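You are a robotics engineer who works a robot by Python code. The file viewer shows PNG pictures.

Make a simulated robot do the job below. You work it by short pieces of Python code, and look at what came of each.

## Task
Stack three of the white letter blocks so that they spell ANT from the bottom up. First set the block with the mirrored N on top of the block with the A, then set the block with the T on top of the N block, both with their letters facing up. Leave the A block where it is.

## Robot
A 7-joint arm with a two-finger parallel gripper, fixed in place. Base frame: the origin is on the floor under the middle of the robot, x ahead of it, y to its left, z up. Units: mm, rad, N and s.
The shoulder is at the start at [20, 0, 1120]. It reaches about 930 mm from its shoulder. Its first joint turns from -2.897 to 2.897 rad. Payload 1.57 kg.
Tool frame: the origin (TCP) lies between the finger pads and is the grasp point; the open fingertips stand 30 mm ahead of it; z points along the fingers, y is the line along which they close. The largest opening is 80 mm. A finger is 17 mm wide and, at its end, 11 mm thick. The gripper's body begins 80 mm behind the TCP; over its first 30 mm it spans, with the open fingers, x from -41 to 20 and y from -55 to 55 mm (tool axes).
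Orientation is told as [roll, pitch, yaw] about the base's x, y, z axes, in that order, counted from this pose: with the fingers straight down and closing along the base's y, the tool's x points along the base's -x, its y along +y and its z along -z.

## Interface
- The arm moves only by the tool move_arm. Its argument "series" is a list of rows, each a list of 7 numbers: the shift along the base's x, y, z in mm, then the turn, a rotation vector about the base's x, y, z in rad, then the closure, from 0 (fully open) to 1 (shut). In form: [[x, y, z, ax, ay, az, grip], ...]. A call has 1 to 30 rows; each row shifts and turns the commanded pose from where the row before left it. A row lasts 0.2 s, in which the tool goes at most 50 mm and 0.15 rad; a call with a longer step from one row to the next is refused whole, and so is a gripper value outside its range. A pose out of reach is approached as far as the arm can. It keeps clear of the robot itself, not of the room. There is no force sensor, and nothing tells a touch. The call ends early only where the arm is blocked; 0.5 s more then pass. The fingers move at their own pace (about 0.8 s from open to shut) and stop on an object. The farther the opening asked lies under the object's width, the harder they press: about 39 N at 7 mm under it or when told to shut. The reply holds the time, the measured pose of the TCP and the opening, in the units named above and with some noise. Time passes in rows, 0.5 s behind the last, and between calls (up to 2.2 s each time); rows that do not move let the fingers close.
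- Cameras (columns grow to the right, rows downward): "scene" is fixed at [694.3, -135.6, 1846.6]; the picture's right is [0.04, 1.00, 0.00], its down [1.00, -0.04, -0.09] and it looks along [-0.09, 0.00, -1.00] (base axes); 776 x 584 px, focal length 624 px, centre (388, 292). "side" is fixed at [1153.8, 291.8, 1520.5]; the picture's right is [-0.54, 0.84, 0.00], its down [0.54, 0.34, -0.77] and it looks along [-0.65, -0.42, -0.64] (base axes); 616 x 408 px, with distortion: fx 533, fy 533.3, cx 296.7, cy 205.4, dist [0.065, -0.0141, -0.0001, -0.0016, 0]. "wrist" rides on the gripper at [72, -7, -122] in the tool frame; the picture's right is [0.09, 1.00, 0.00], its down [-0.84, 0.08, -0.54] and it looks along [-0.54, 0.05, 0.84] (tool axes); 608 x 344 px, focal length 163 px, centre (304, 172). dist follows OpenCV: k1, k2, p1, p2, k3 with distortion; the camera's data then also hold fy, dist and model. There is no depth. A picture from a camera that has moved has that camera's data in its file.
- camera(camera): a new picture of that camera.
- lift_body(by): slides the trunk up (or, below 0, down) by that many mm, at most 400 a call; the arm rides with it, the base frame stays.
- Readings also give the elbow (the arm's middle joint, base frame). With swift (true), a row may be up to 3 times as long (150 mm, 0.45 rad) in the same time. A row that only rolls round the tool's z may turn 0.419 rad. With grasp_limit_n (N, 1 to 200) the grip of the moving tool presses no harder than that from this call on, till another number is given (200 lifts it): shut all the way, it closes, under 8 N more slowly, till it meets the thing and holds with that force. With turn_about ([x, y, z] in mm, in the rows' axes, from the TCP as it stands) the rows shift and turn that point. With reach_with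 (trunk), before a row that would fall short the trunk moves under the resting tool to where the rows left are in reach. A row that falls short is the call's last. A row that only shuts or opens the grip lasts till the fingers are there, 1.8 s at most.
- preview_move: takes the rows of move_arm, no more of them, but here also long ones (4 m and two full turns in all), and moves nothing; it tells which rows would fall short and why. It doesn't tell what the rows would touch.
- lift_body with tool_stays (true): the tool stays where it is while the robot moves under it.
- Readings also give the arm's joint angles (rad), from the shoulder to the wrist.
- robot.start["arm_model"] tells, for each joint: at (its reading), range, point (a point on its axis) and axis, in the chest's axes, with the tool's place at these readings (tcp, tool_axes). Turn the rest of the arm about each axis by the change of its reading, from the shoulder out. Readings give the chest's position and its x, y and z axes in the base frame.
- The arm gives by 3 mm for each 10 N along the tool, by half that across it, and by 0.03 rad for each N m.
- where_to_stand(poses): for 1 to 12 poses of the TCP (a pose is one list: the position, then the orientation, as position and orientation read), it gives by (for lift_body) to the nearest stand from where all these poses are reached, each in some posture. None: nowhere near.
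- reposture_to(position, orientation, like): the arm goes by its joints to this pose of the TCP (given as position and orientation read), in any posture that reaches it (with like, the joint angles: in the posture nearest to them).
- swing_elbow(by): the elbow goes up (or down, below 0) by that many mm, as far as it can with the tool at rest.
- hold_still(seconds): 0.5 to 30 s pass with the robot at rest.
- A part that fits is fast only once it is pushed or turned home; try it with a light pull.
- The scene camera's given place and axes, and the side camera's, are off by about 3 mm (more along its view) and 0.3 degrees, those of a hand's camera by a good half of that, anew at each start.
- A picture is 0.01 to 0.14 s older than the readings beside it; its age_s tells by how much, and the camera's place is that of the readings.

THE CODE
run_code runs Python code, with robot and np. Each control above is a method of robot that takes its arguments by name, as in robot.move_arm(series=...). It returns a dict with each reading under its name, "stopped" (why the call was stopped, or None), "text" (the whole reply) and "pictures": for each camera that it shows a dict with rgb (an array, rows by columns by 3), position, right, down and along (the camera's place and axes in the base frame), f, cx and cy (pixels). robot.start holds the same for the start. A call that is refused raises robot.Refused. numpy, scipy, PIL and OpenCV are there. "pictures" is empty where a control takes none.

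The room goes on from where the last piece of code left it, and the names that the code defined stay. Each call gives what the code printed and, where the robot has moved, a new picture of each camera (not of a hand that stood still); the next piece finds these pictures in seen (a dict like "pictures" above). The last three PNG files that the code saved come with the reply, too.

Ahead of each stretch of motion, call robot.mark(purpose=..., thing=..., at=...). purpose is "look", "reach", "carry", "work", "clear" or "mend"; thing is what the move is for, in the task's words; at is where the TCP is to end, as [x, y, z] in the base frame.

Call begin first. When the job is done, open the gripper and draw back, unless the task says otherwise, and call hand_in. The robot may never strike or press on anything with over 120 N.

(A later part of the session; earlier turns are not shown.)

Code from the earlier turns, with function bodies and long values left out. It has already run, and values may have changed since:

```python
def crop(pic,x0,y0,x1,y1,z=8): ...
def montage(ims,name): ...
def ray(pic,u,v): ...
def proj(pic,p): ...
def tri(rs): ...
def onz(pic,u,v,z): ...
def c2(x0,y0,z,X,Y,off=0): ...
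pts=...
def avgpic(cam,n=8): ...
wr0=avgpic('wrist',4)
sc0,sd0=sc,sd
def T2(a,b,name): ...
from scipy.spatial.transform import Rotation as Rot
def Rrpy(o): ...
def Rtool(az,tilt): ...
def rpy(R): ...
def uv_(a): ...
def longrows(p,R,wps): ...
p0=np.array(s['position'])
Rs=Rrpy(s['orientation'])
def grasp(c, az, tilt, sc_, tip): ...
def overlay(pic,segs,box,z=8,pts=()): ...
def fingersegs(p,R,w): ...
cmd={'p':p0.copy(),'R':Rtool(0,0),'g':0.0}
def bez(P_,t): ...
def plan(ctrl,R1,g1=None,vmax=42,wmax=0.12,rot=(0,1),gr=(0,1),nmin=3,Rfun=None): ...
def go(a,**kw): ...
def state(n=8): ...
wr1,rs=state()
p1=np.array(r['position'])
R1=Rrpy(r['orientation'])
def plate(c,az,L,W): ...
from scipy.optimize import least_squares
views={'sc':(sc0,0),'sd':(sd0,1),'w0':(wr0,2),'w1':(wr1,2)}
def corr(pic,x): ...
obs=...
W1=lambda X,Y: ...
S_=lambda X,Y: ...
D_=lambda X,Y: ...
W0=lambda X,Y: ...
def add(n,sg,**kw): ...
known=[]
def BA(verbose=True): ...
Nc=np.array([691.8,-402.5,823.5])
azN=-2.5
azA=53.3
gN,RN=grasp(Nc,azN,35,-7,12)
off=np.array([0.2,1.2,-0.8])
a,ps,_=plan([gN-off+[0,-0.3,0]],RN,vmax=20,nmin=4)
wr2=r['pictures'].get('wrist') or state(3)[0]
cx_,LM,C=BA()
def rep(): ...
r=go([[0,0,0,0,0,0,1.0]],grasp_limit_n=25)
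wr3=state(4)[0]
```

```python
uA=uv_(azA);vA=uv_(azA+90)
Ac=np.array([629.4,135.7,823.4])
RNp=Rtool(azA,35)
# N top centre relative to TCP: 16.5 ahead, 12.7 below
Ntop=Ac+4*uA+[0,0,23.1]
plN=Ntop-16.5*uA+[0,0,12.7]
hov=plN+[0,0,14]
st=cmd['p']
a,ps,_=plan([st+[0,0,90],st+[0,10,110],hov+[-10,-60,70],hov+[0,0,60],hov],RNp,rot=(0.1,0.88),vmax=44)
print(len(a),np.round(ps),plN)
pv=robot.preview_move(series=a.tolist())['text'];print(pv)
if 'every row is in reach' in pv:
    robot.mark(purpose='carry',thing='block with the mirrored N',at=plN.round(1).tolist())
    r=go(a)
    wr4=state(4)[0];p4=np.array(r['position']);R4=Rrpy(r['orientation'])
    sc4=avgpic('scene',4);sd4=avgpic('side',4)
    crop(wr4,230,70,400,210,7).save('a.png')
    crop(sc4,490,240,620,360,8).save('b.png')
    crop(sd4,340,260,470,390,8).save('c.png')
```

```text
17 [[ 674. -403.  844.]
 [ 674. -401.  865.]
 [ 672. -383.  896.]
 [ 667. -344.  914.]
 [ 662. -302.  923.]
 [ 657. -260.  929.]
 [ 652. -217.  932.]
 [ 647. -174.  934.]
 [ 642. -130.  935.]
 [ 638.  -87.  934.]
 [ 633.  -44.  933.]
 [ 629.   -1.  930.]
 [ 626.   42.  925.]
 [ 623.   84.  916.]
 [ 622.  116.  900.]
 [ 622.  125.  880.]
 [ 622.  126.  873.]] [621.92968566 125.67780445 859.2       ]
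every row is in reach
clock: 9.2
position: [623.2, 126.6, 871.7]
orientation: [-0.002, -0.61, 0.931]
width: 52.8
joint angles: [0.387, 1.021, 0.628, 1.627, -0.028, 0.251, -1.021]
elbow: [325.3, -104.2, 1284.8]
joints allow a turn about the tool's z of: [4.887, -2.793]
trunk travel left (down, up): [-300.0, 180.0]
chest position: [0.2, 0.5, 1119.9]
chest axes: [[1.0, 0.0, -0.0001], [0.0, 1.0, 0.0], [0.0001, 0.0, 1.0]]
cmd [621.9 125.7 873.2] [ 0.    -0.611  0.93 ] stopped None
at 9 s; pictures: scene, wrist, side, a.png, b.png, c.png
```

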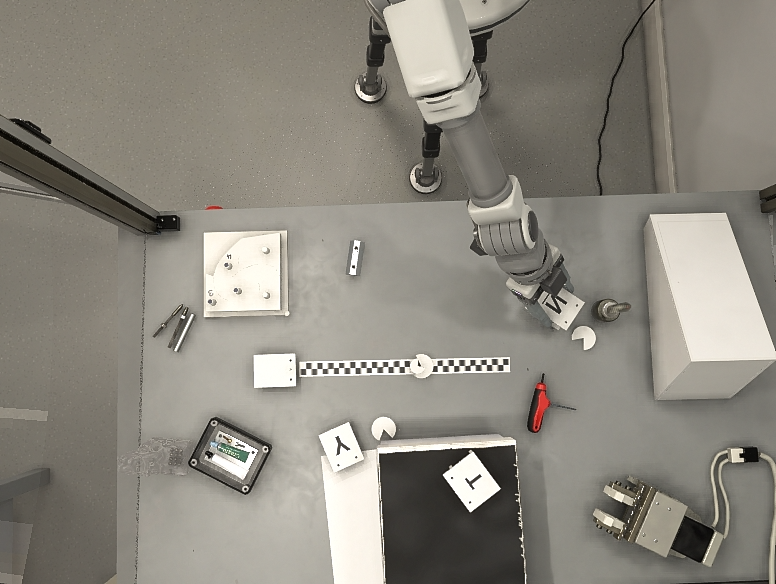

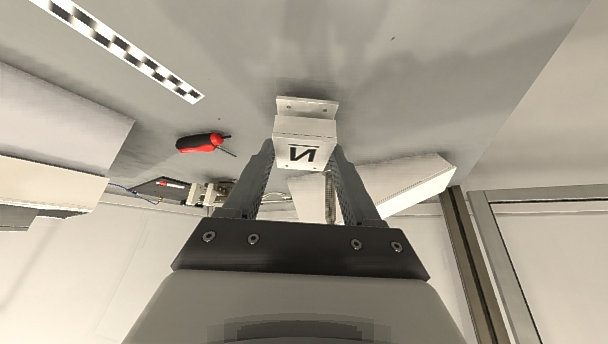

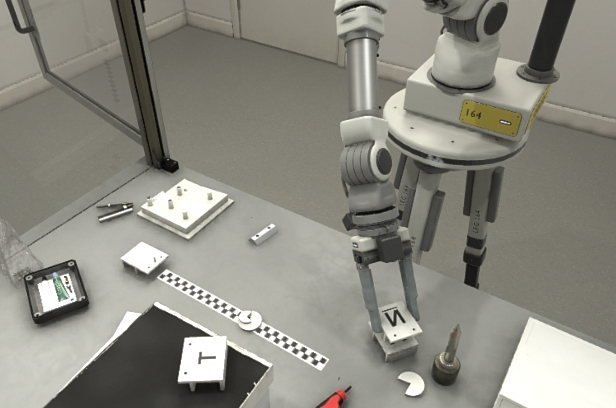

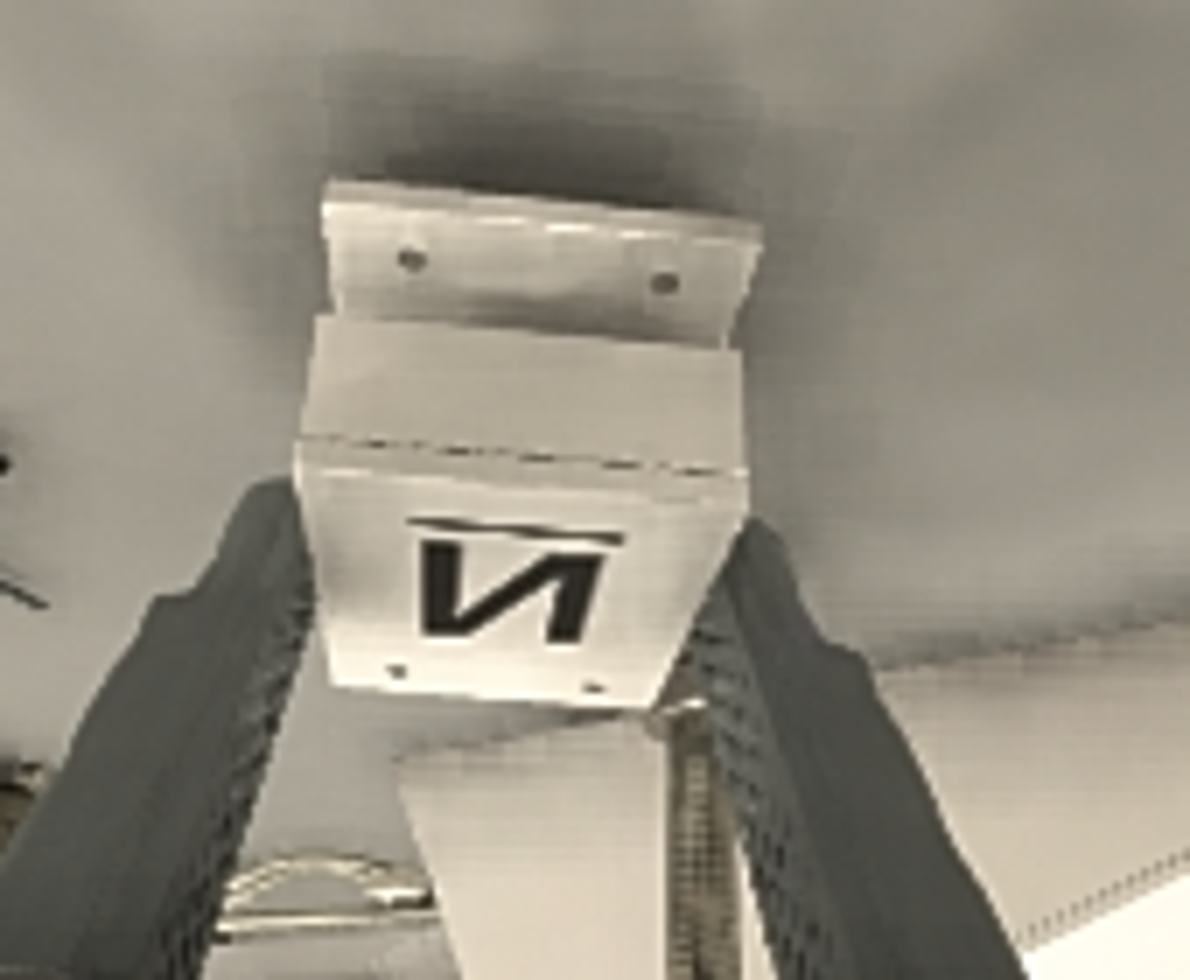

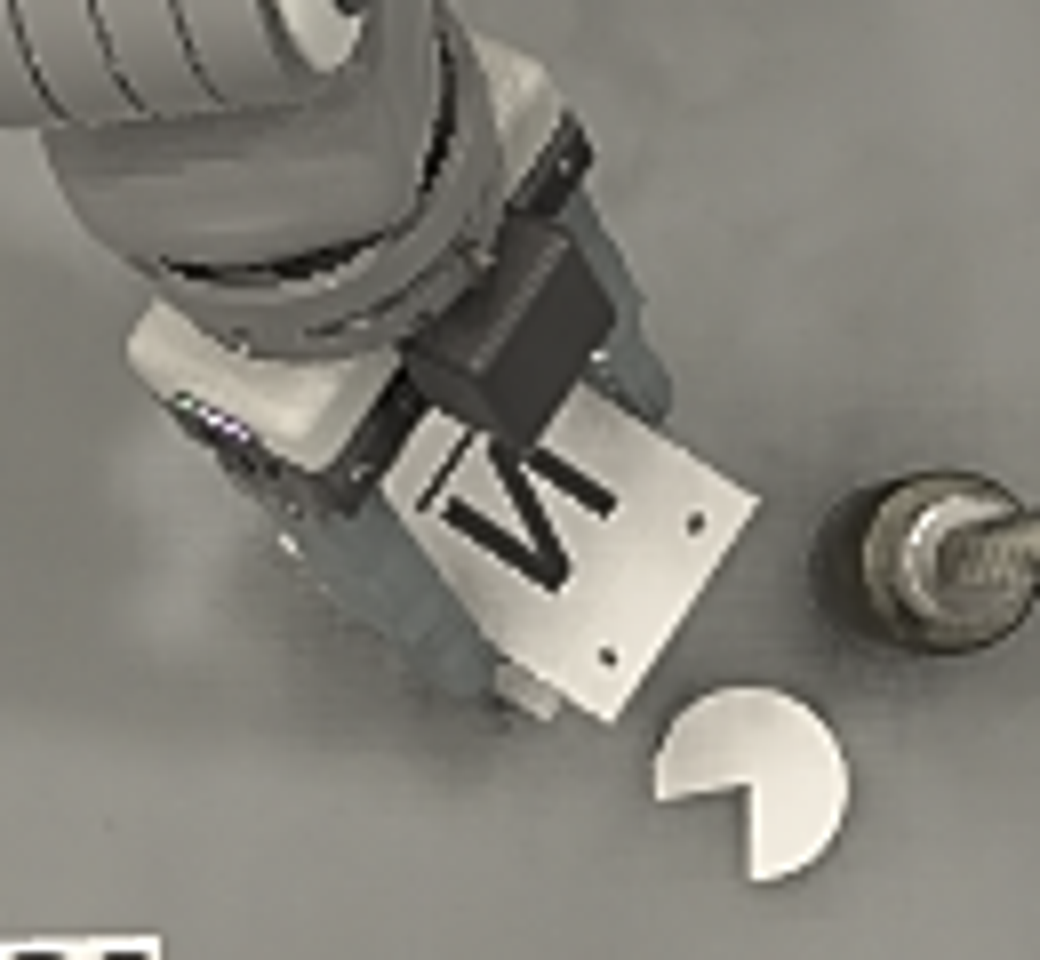

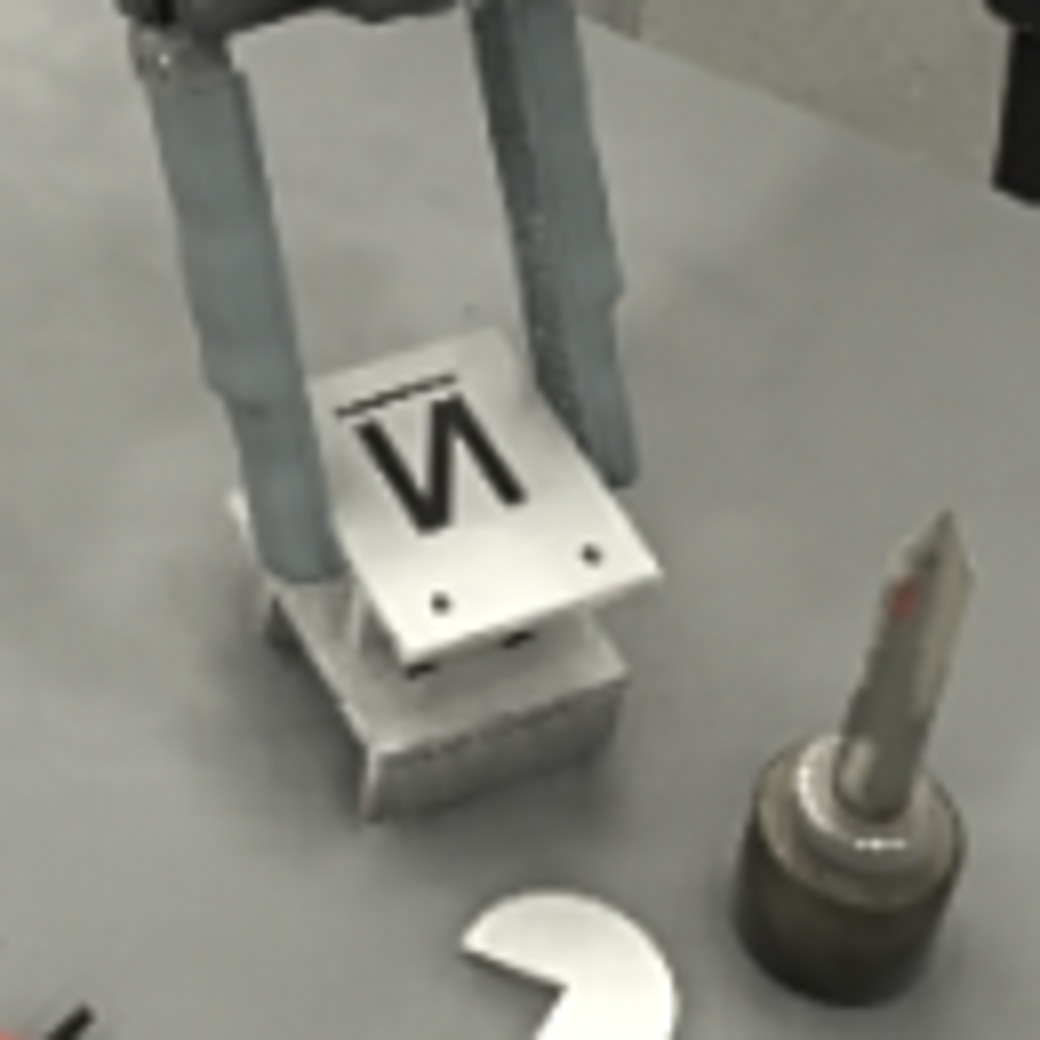

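```python
views['w4']=(wr4,2)
for n,uv,sg in [('A5',(412,260),.3),('A4',(665,283),.3),('A3',(321,203),.6),('A0',(762,243),.6)]: obs.append((n,'w4',c2(230,70,7,*uv),sg))
obs.append(('S2','w4',(204.0,96.3),0.8));obs.append(('S3','w4',(192.3,104.0),0.8))
for n,a_,b_,w_ in [('H4',(696,522),(591,553),(594,688)),('H5',(608,656),(441,602),(397,671)),('H2',(762,498),(661,571),(651,709)),('H3',(611,723),(406,657),(330,686))]:
    obs+=[(n,'sc',c2(490,240,8,*a_),.4),(n,'sd',c2(340,260,8,*b_),.4),(n,'w4',c2(230,70,7,*w_),.4)]
cx_,LM,C=BA();rep()
Ac=np.mean([LM['A%d'%i] for i in range(4)],0)
for n in ['H4','H5','H2','H3']:
    d=LM[n]-Ac;print(n,np.round([d@uA,d@vA,d[2]],1))
Nq=np.mean([LM['N%d'%i] for i in range(4)],0)
for n in ['N4','N5','N2','N3']:
    d=LM[n]-Nq;print(n,np.round([d@uv_(azN),d@uv_(azN+90),d[2]],1))
# leg heights
for nm,view,top,bot in [('N wall','w2','N0',c2(230,90,7,328,172)),('N wall','w2','N1',c2(230,90,7,752,212)),('A wall','sd','A2',c2(355,300,7,919,435,700))]:
    hs=np.arange(18,28,.1);e=[np.linalg.norm(proj(C[view],LM[top]-[0,0,h])-bot) for h in hs];print(nm,hs[np.argmin(e)].round(1),min(e).round(2))
```

```text
cost 26.6522018855136 308
[[-0.4  0.3  0.   0.9  0.5 -0.4]
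 [ 0.   0.2 -0.6 -0.3  0.   0.1]
 [ 0.8  2.2 -0.7 -0.9  0.8 -0.3]
 [ 0.   0.3 -0.  -0.6  0.  -0. ]
 [-1.8 -1.4 -0.7  0.6 -0.7 -0.1]
 [ 1.7  0.6  0.7 -0.   0.7 -0. ]
 [ 0.2  0.4 -0.1 -0.4  0.3 -0. ]]
sc [-0.6 -0.3] sd [ 0.2 -0.2] sc [0.3 0.5] sd [-0.1 -0.5] w1 [ 1.1 -0.2] sc [-0.6 -0.1] sd [ 0.1 -0.2] sc [0.4 0.5] sd [-0.2 -0.6] w1 [-0.  -0.2] 
N ctr [ 691.7 -402.8  823.5] [54.1, 64.6, 54.9, 63.9] [87.5, -2.0, -93.3, 177.2]
A ctr [629.8 135.3 823.4] [66.3, 55.0, 65.9, 55.1] [53.0, -36.8, -126.9, 143.7]
T ctr [883.9 -23.  942.2] [54.7, 64.1, 54.8, 64.5] [124.7, 35.1, -54.9, -145.0]
[ 707.5 -283.4  800.4]
H4 [28.  16.2 35.4]
H5 [ 28.1 -15.9  35.2]
H2 [36.  27.1 34.9]
H3 [ 36.3 -27.3  35.1]
N4 [ 23.6 -16.4   0.2]
N5 [24.1 15.9  0.1]
N2 [32.5 27.5 -0.2]
N3 [ 31.7 -27.4   0.1]
N wall 22.7 0.05
N wall 23.1 0.47
A wall 19.7 0.45
at 9 s; pictures: none, as the robot has not moved
```

```python
a,ps,_=plan([cmd['p']+[0,0,-12.7]],cmd['R'],vmax=4.5,nmin=4)
print(a[:,2].round(1))
robot.mark(purpose='carry',thing='block with the mirrored N',at=(cmd['p']+[0,0,-12.7]).round(1).tolist())
r=go(a)
wr5=state(4)[0]
crop(wr5,230,70,400,210,7).save('a.png')
crop(avgpic('side',4),340,260,470,390,8).save('c.png')
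```

```text
[-0.7 -2.1 -3.5 -3.5 -2.1 -0.7]
clock: 10.6
position: [622.3, 126.3, 860.8]
orientation: [-0.002, -0.612, 0.93]
width: 52.8
joint angles: [0.387, 1.047, 0.625, 1.623, -0.033, 0.236, -1.028]
elbow: [328.6, -105.6, 1275.1]
joints allow a turn about the tool's z of: [5.061, -2.793]
trunk travel left (down, up): [-300.0, 180.0]
chest position: [-0.1, 0.4, 1120.0]
chest axes: [[1.0, 0.0, 0.0002], [0.0, 1.0, 0.0001], [-0.0002, -0.0001, 1.0]]
cmd [621.9 125.7 860.5] [ 0.    -0.611  0.93 ] stopped None
at 11 s; pictures: scene, wrist, side, a.png, c.png
```

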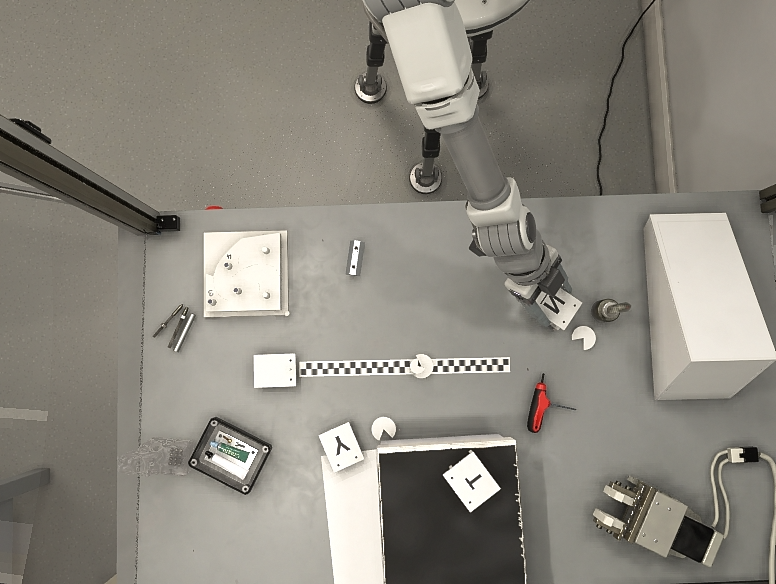

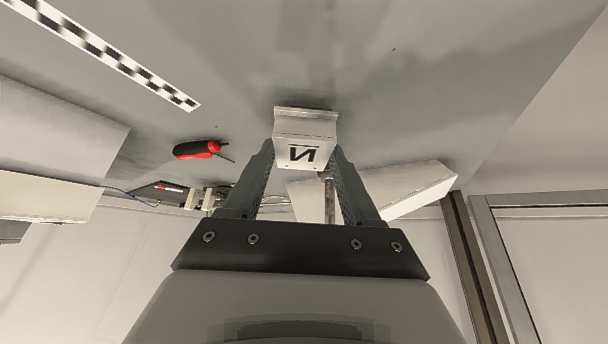

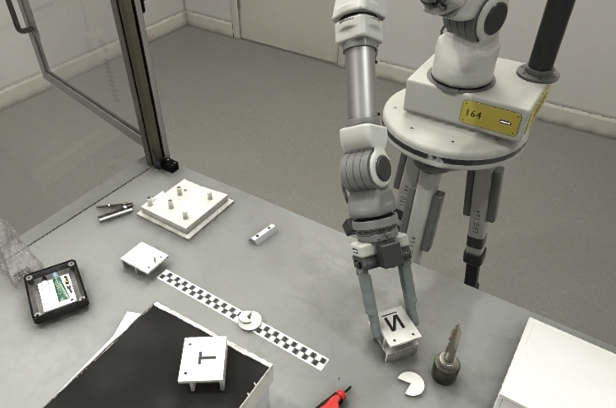

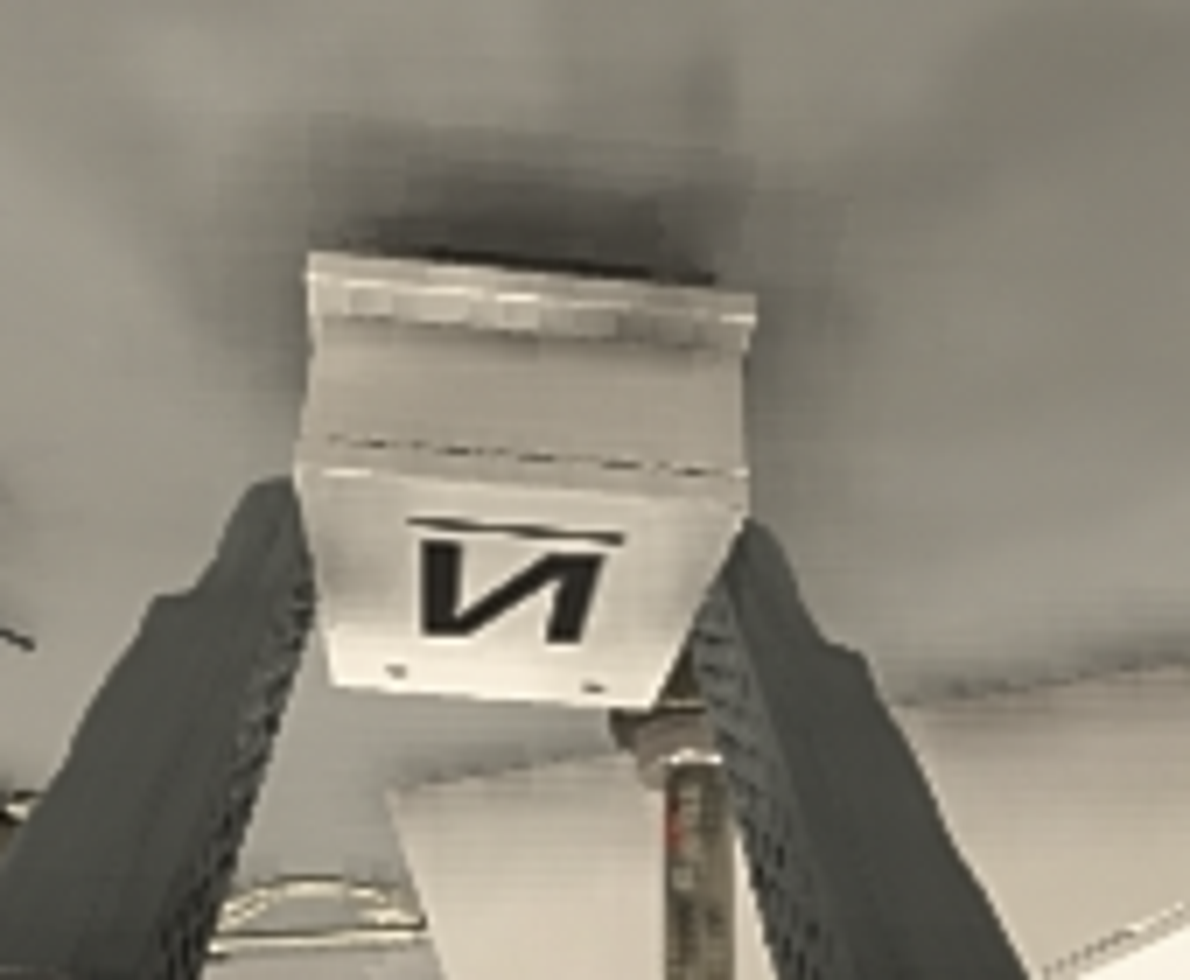

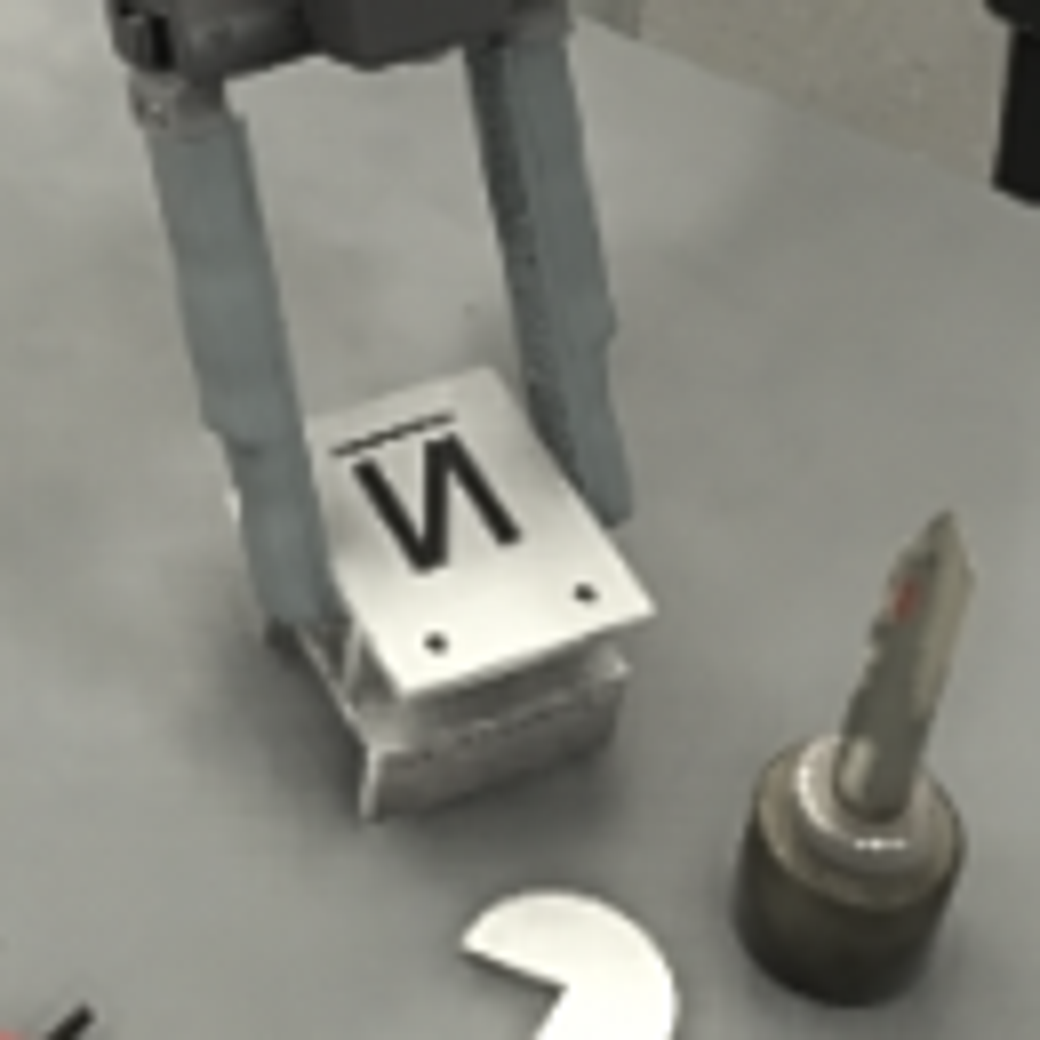

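```python
Tc=np.array([883.9,-23.0,942.3]);azT=35.1
gT,RT=grasp(Tc,azT,72,-9,14)
preT=gT-62*RT[:,2]
gopen=1-70/80
seat=np.array([[0,0,-1.0,0,0,0,1],[0,0,-0.7,0,0,0,1]])
save=dict(cmd);cmd['p']=cmd['p']+[0,0,-1.7];cmd['g']=gopen
st=cmd['p'];zb=cmd['R'][:,2]
a,ps,Rl=plan([st-70*zb,st-80*zb+[0,0,30],preT-130*RT[:,2],preT],RT,rot=(0.15,0.92),vmax=38,wmax=0.11)
cmd.update(save)
print(len(a),np.round(ps),gT)
rest=np.array([[*(gT-preT),0,0,0,0],[0,0,20,0,0,0,0]])
pv=robot.preview_move(series=np.vstack([seat,a,rest]).tolist())['text'];print(pv)
```

```text
13 [[620. 123. 864.]
 [614. 114. 880.]
 [611.  96. 905.]
 [618.  69. 929.]
 [632.  39. 945.]
 [651.   9. 958.]
 [674. -19. 967.]
 [700. -46. 974.]
 [729. -68. 977.]
 [764. -82. 976.]
 [794. -81. 971.]
 [811. -74. 966.]
 [816. -71. 964.]] [864.08694662 -36.92484714 944.74427191]
every row is in reach
at 11 s; pictures: scene, wrist, side
```

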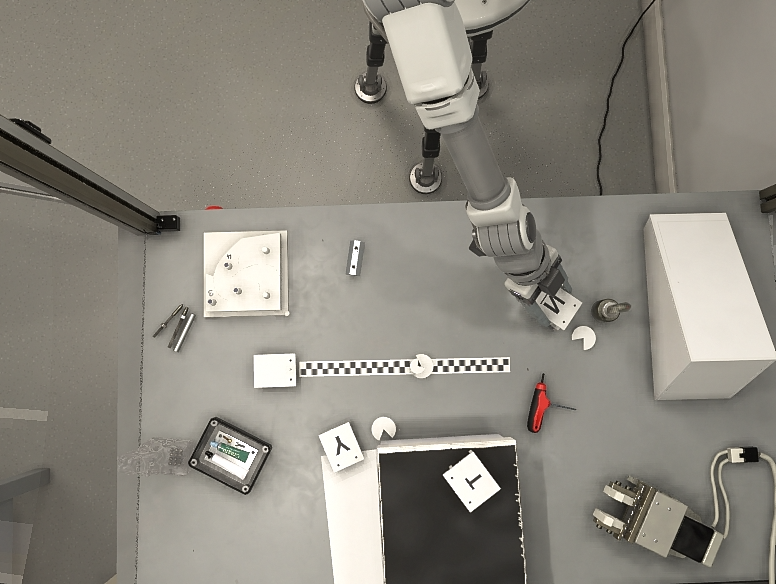

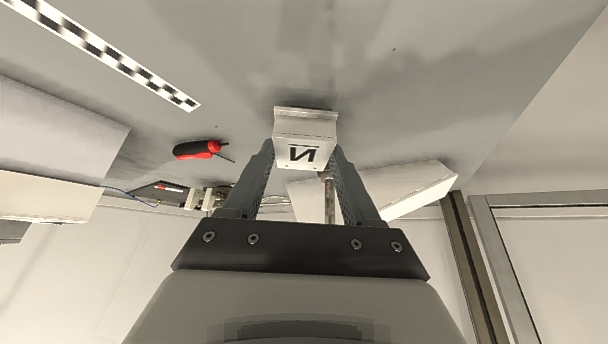

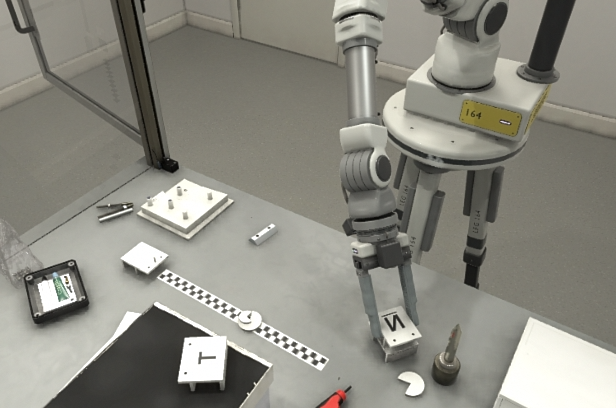

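```python
robot.mark(purpose='carry',thing='block with the mirrored N',at=(cmd['p']+[0,0,-1.7]).round(1).tolist())
r=go(seat)
zb=cmd['R'][:,2];back=cmd['p']-48*zb
robot.mark(purpose='clear',thing='block with the mirrored N',at=back.round(1).tolist())
cmd['g']=gopen
a,ps,_=plan([back],cmd['R'],vmax=25,nmin=3)
r=go(np.vstack([[0,0,0,0,0,0,gopen],a]))
wr6=state(4)[0];sc6=avgpic('scene',4);sd6=avgpic('side',4)
crop(wr6,230,50,400,190,7).save('a.png')
crop(sc6,490,240,620,360,8).save('b.png')
crop(sd6,340,260,470,390,8).save('c.png')
```

```text
clock: 11.2
position: [622.3, 126.3, 860.7]
orientation: [-0.002, -0.612, 0.929]
width: 52.8
joint angles: [0.387, 1.047, 0.625, 1.623, -0.035, 0.234, -1.03]
elbow: [329.0, -106.8, 1276.5]
joints allow a turn about the tool's z of: [5.061, -2.793]
trunk travel left (down, up): [-300.0, 180.0]
chest position: [-0.2, 0.4, 1120.0]
chest axes: [[1.0, 0.0, 0.0004], [0.0, 1.0, 0.0001], [-0.0004, -0.0001, 1.0]]
cmd [621.9 125.7 858.8] [ 0.    -0.611  0.93 ] stopped None
clock: 12.9
position: [606.0, 103.2, 896.8]
orientation: [-0.003, -0.613, 0.928]
width: 70.0
joint angles: [0.478, 0.951, 0.674, 1.717, -0.028, 0.264, -1.037]
elbow: [305.6, -121.4, 1306.8]
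joints allow a turn about the tool's z of: [5.061, -2.793]
trunk travel left (down, up): [-300.0, 180.0]
chest position: [0.1, 0.5, 1119.9]
chest axes: [[1.0, 0.0, 0.0], [0.0, 1.0, -0.0001], [0.0, 0.0001, 1.0]]
cmd [605.5 103.6 898.1] [ 0.    -0.611  0.93 ] stopped None
at 13 s; pictures: scene, wrist, side, a.png, b.png, c.png
```

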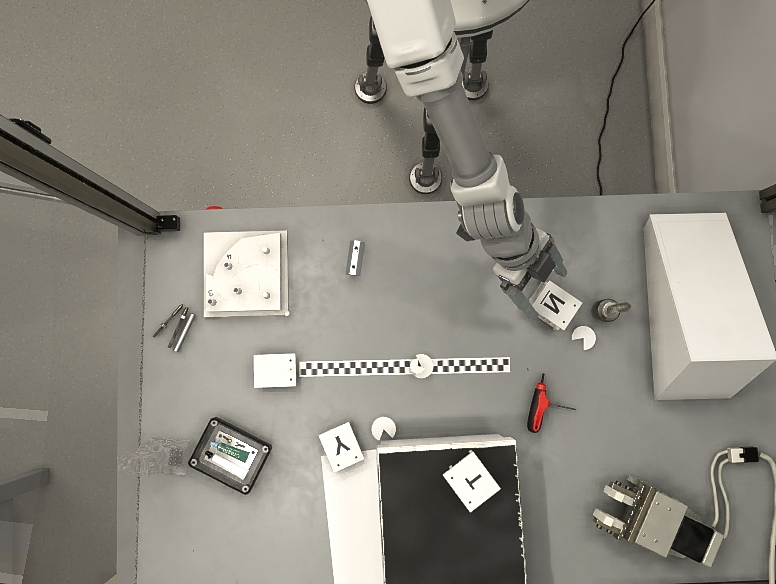

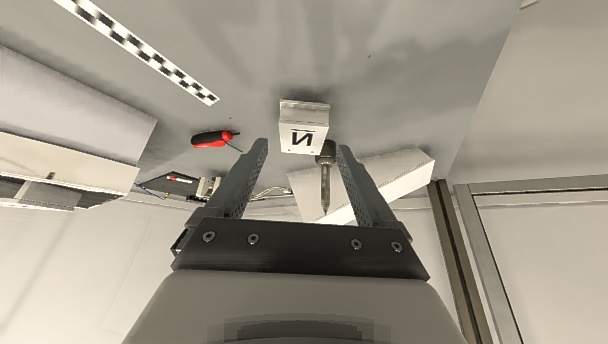

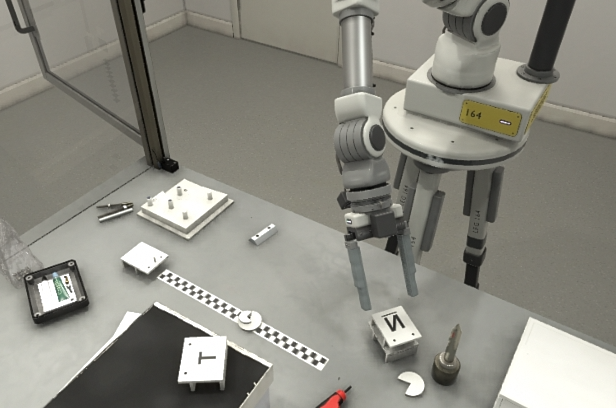

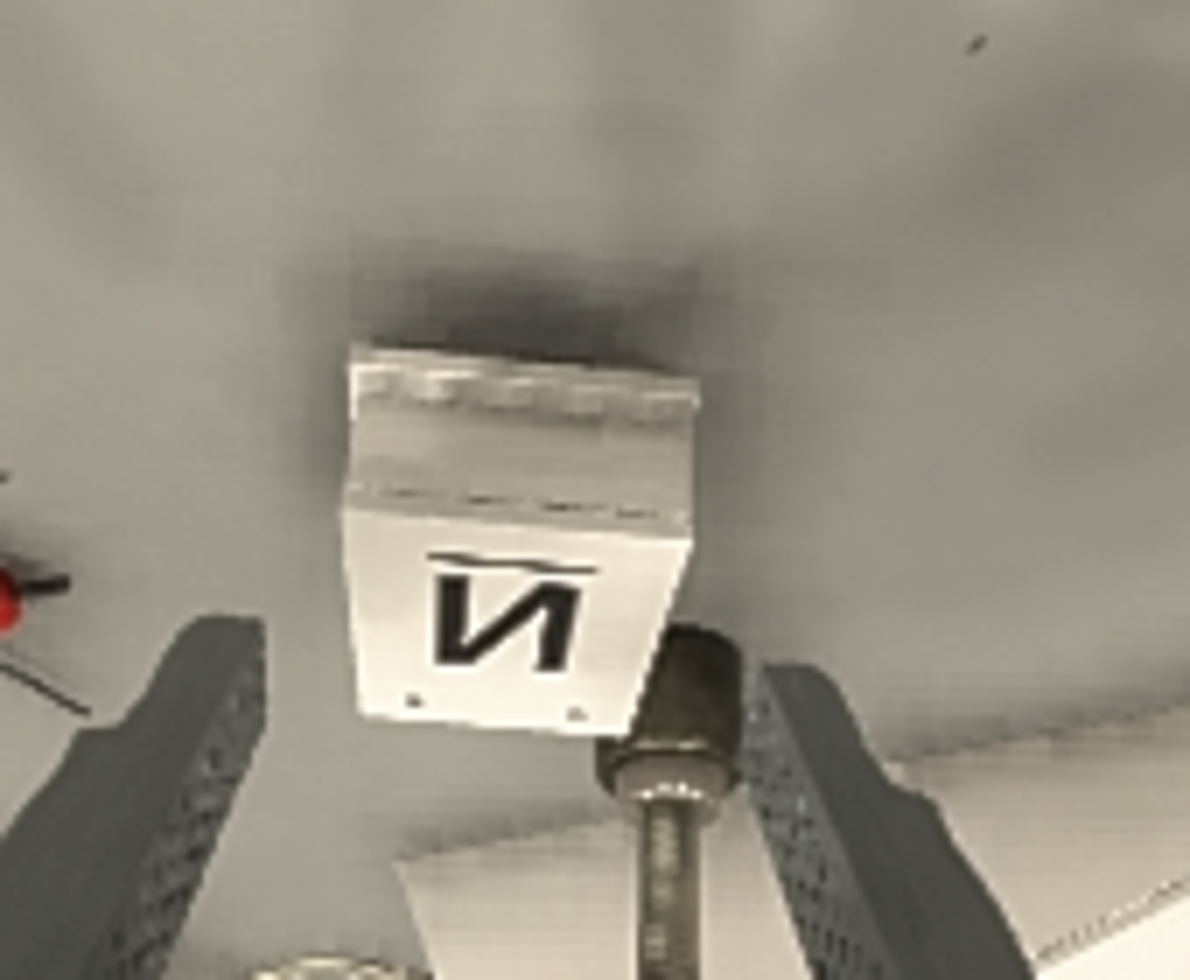

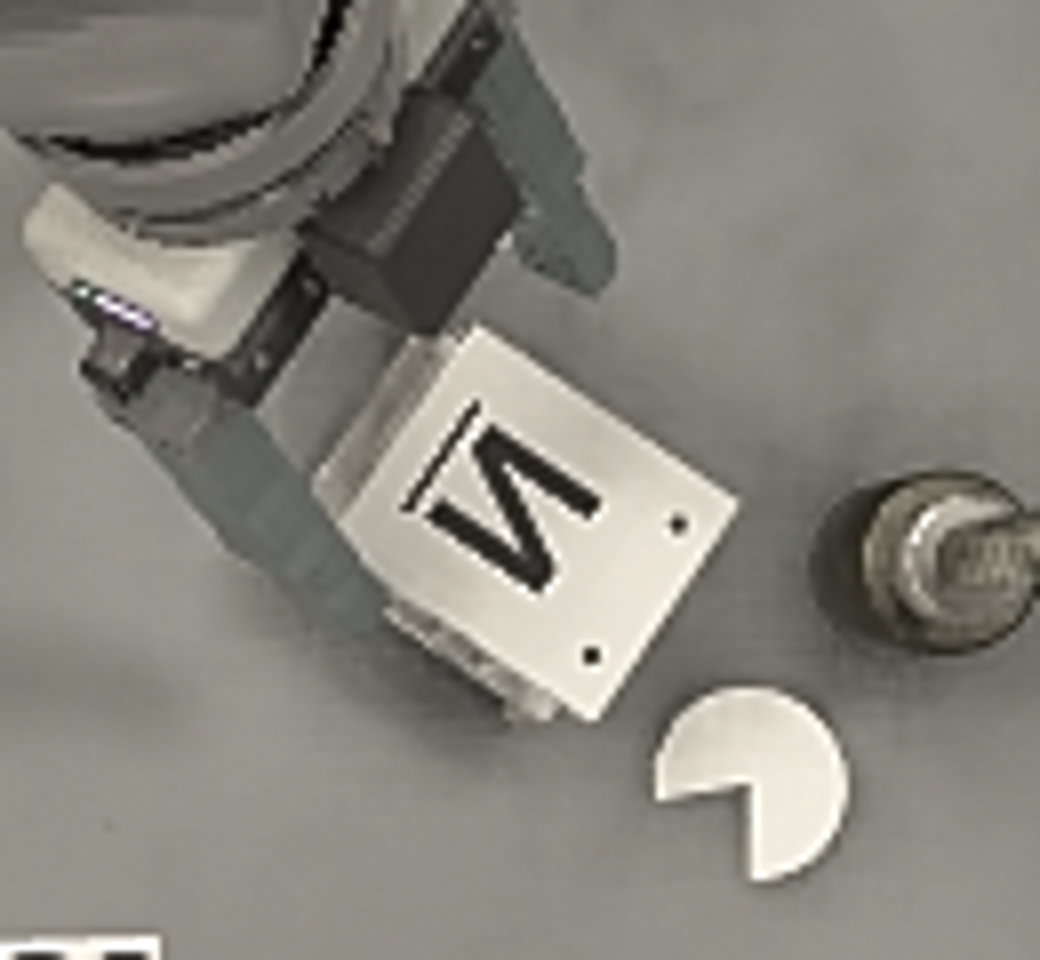

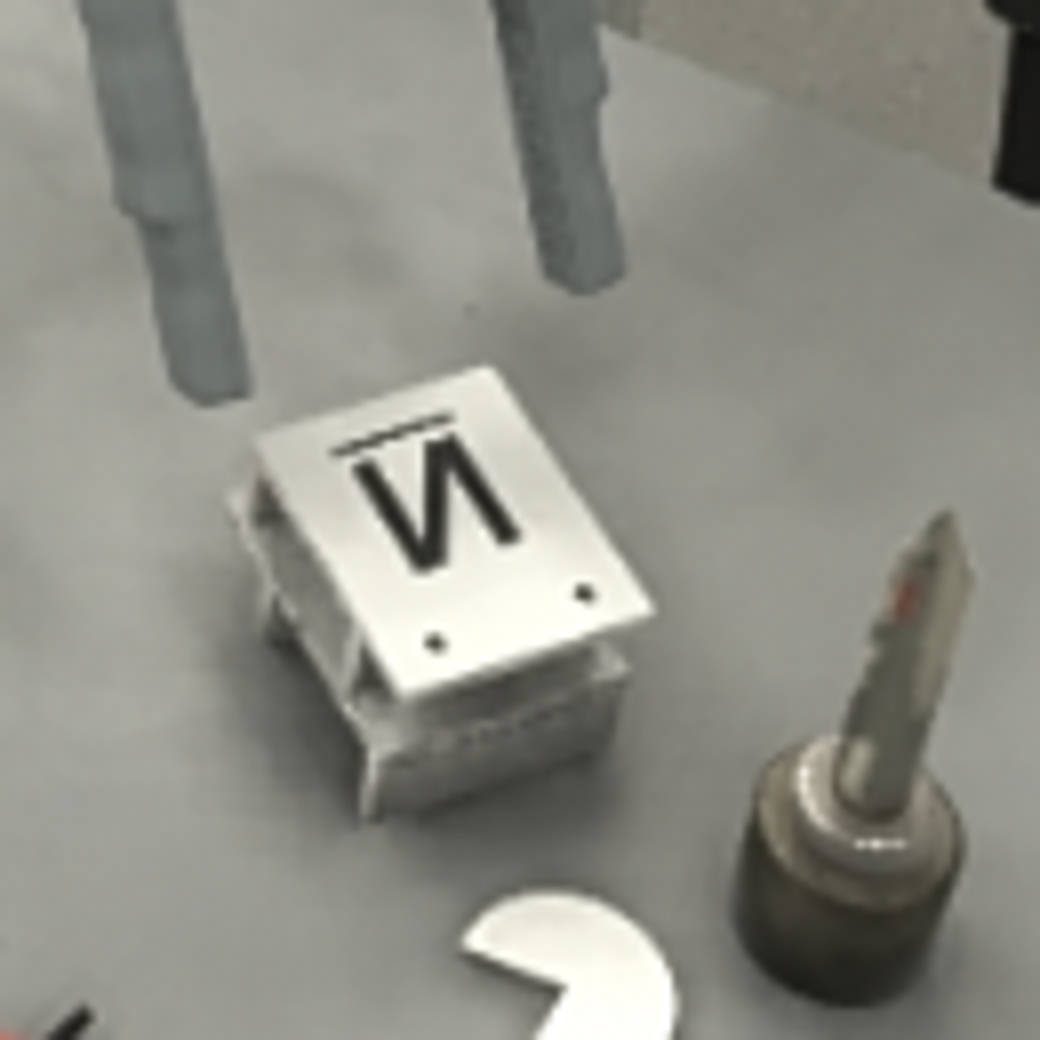

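```python
views['w6']=(wr6,2)
for n,a_,b_,w_ in [('M4',(679,524),(584,593),(577,713)),('M5',(591,655),(435,642),(413,701)),('M2',(741,500),(655,610),(629,738)),('M3',(594,722),(400,696),(361,714)),('M1',(477,324),(489,365),(692,542))]:
    obs+=[(n,'sc',c2(490,240,8,*a_),.4),(n,'sd',c2(340,260,8,*b_),.4),(n,'w6',c2(230,50,7,*w_),.4)]
obs+=[('M0','sd',c2(340,260,8,253,438),.5),('M0','w6',c2(230,50,7,342,508),.5)]
cx_,LM,C=BA();rep()
for n in ['M%d'%i for i in range(6)]:
    d=LM[n]-Ac;print(n,np.round([d@uA,d@vA,d[2]],1))
st=cmd['p']
a,ps,Rl=plan([st+[10,-40,50],preT-130*RT[:,2],preT],RT,rot=(0.0,0.92),vmax=38,wmax=0.11)
print(len(a),np.round(ps))
pv=robot.preview_move(series=np.vstack([a,rest]).tolist())['text'];print(pv)
if 'every row is in reach' in pv:
    robot.mark(purpose='reach',thing='block with the T',at=gT.round(1).tolist())
    r=go(a)
    wr7=state(4)[0];p7=np.array(r['position']);R7=Rrpy(r['orientation'])
    sc7=avgpic('scene',4);sd7=avgpic('side',4)
    fs=fingersegs(p7,R7,r['width'])+plate(Tc,azT,64.3,54.7)
    overlay(corr(wr7,cx_[2]),fs,(230,80,400,210),7).save('a.png')
    overlay(corr(sc7,cx_[0]),fs,(380,380,520,520),7).save('b.png')
    overlay(corr(sd7,cx_[1]),fs,(140,270,280,400),7).save('c.png')
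```

```text
cost 29.574631754001025 348
[[-0.4  0.3 -0.1  0.9  0.6 -0.4]
 [ 0.1  0.  -0.7 -0.4  0.   0.1]
 [ 0.8  2.2 -0.7 -0.9  0.7 -0.3]
 [ 0.   0.4 -0.  -0.8  0.1 -0. ]
 [-1.7 -1.1 -0.8  0.5 -0.6 -0.1]
 [ 1.8  0.8  0.7 -0.1  0.8 -0. ]
 [ 0.7  0.8 -0.  -0.6  0.6  0. ]
 [-0.5 -0.6  0.   0.5 -0.4 -0. ]]
sc [-0.5 -0.2] sd [ 0.2 -0.1] sc [0.3 0.4] sd [-0.1 -0.5] w1 [ 1.  -0.2] sc [-0.5  0. ] sd [ 0.1 -0.2] sc [0.4 0.5] sd [-0.2 -0.6] w1 [-0.1 -0.1] 
N ctr [ 691.7 -402.8  823.4] [54.1, 64.6, 54.9, 63.9] [87.5, -2.0, -93.2, 177.2]
A ctr [629.6 135.5 823.4] [66.4, 55.0, 65.9, 55.2] [53.1, -36.8, -126.8, 143.7]
T ctr [883.9 -22.8 942.4] [54.8, 64.1, 54.8, 64.5] [124.7, 35.1, -54.9, -145.0]
[ 707.5 -283.3  800.4]
M0 [-27.4 -25.7  23.2]
M1 [-27.4  27.8  23.3]
M2 [36.1 28.2 23.5]
M3 [ 36.3 -26.4  23.1]
M4 [28.2 17.  23.5]
M5 [ 28.3 -15.4  23.8]
12 [[607. 100. 903.]
 [611.  86. 914.]
 [622.  62. 929.]
 [638.  32. 943.]
 [656.   2. 955.]
 [677. -26. 965.]
 [702. -52. 973.]
 [731. -74. 977.]
 [766. -85. 976.]
 [795. -82. 971.]
 [811. -74. 966.]
 [816. -71. 964.]]
every row is in reach
clock: 15.8
position: [816.8, -71.3, 964.2]
orientation: [0.006, -1.26, 0.607]
width: 70.0
joint angles: [0.733, 1.578, 1.272, 0.923, -0.047, 0.435, -1.468]
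elbow: [308.5, -218.4, 1107.9]
joints allow a turn about the tool's z of: [5.061, -1.92]
trunk travel left (down, up): [-300.0, 180.0]
chest position: [0.1, 0.5, 1119.9]
chest axes: [[1.0, 0.0, 0.0], [0.0, 1.0, 0.0], [0.0, 0.0, 1.0]]
cmd [815.8 -70.8 963.9] [ 0.    -1.257  0.613] stopped None
at 16 s; pictures: scene, wrist, side, a.png, b.png, c.png
```

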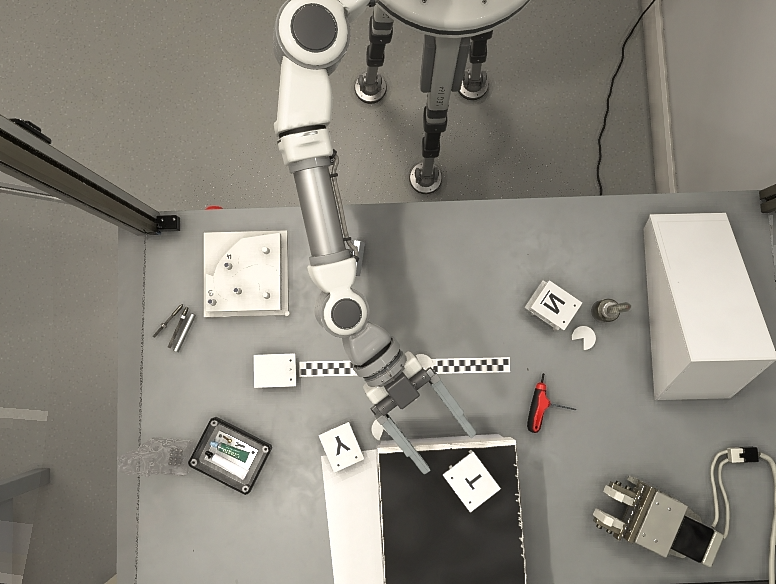

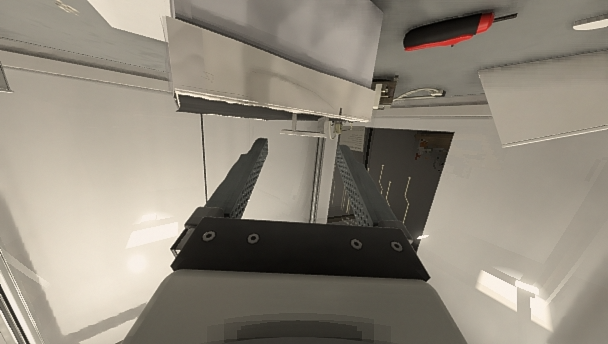

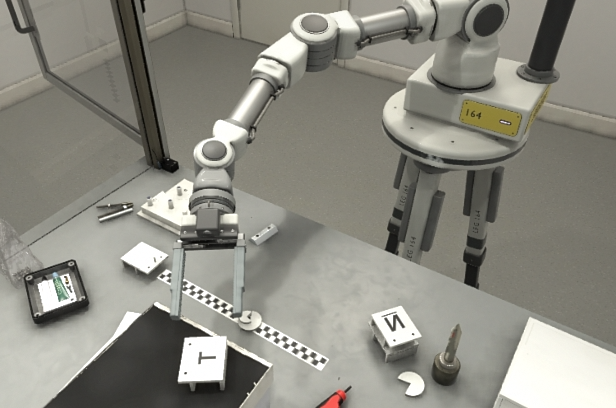

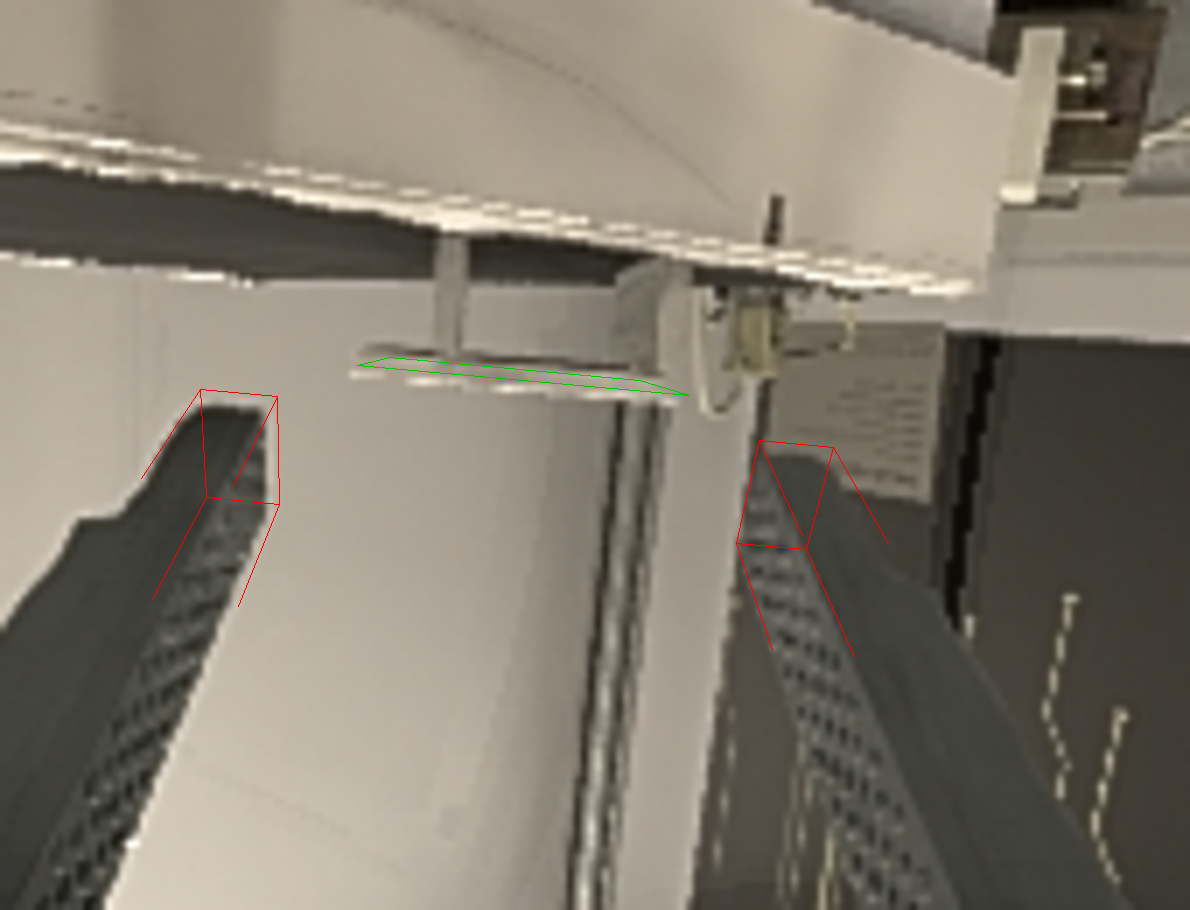

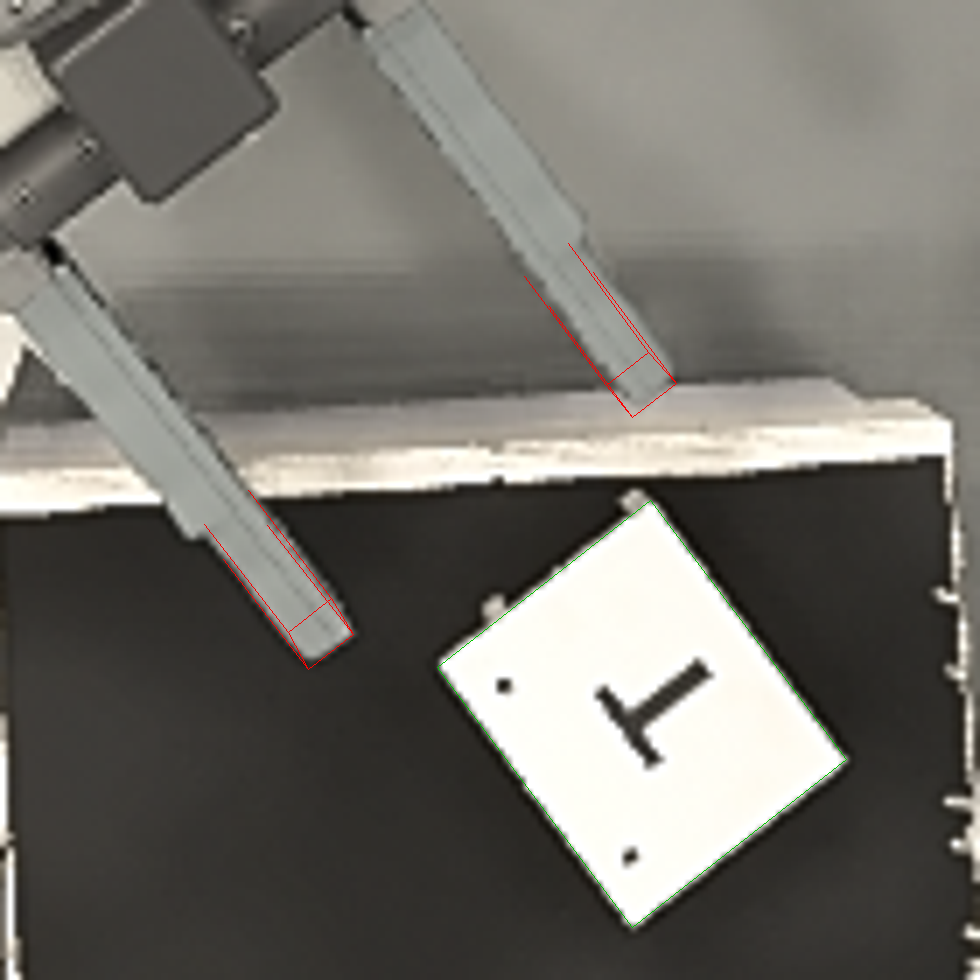

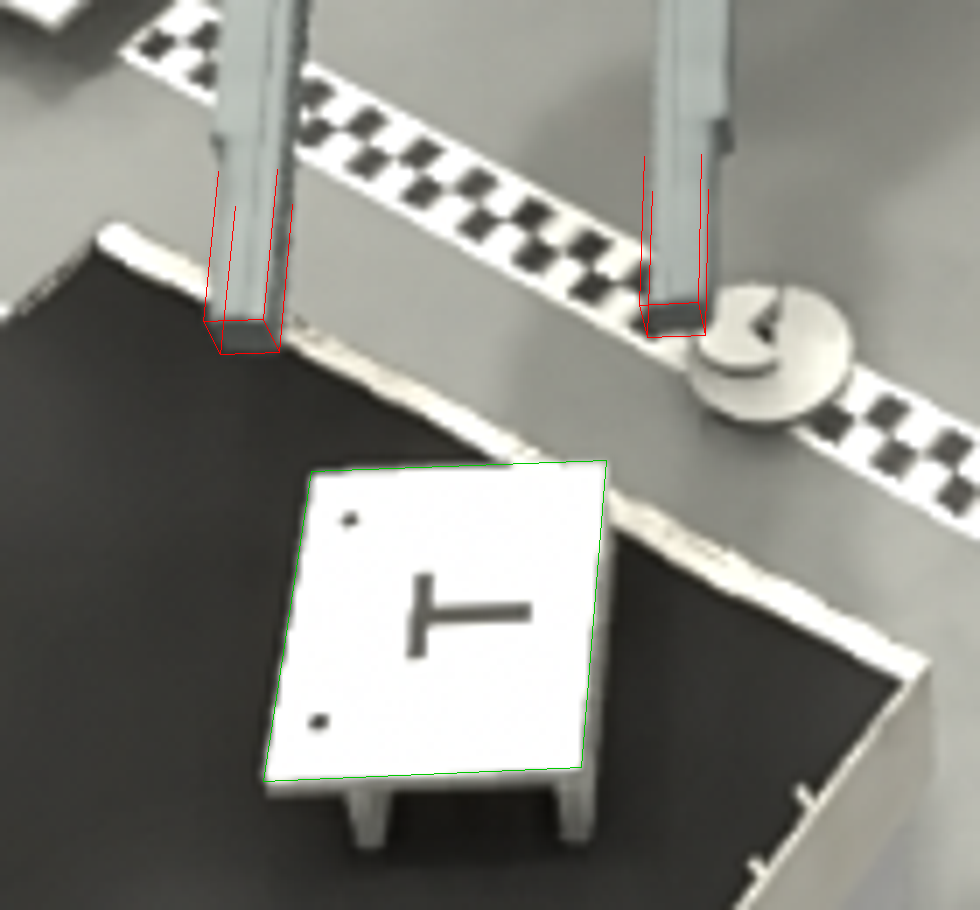

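```python
a,ps,_=plan([gT+[-0.3,0.2,0.5]],RT,vmax=17,nmin=4)
pv=robot.preview_move(series=a.tolist())['text'];print(pv)
robot.mark(purpose='reach',thing='block with the T',at=gT.round(1).tolist())
r=go(a)
wr8=state(4)[0];p8=np.array(r['position']);R8=Rrpy(r['orientation'])
sc8=avgpic('scene',4);sd8=avgpic('side',4)
crop(wr8,230,80,400,210,7).save('a.png')
crop(sc8,400,390,520,520,7).save('b.png')
crop(sd8,150,290,260,400,8).save('c.png')
```

```text
every row is in reach
clock: 17.7
position: [864.4, -36.4, 943.8]
orientation: [0.005, -1.258, 0.607]
width: 70.0
joint angles: [0.454, 1.665, 1.29, 0.466, -0.037, 0.599, -1.484]
elbow: [354.4, -127.3, 1077.9]
joints allow a turn about the tool's z of: [4.712, -1.571]
trunk travel left (down, up): [-300.0, 180.0]
chest position: [0.1, 0.5, 1119.9]
chest axes: [[1.0, 0.0, 0.0], [0.0, 1.0, 0.0], [0.0, 0.0, 1.0]]
cmd [863.8 -36.7 945.2] [-0.    -1.257  0.613] stopped None
at 18 s; pictures: scene, wrist, side, a.png, b.png, c.png
```

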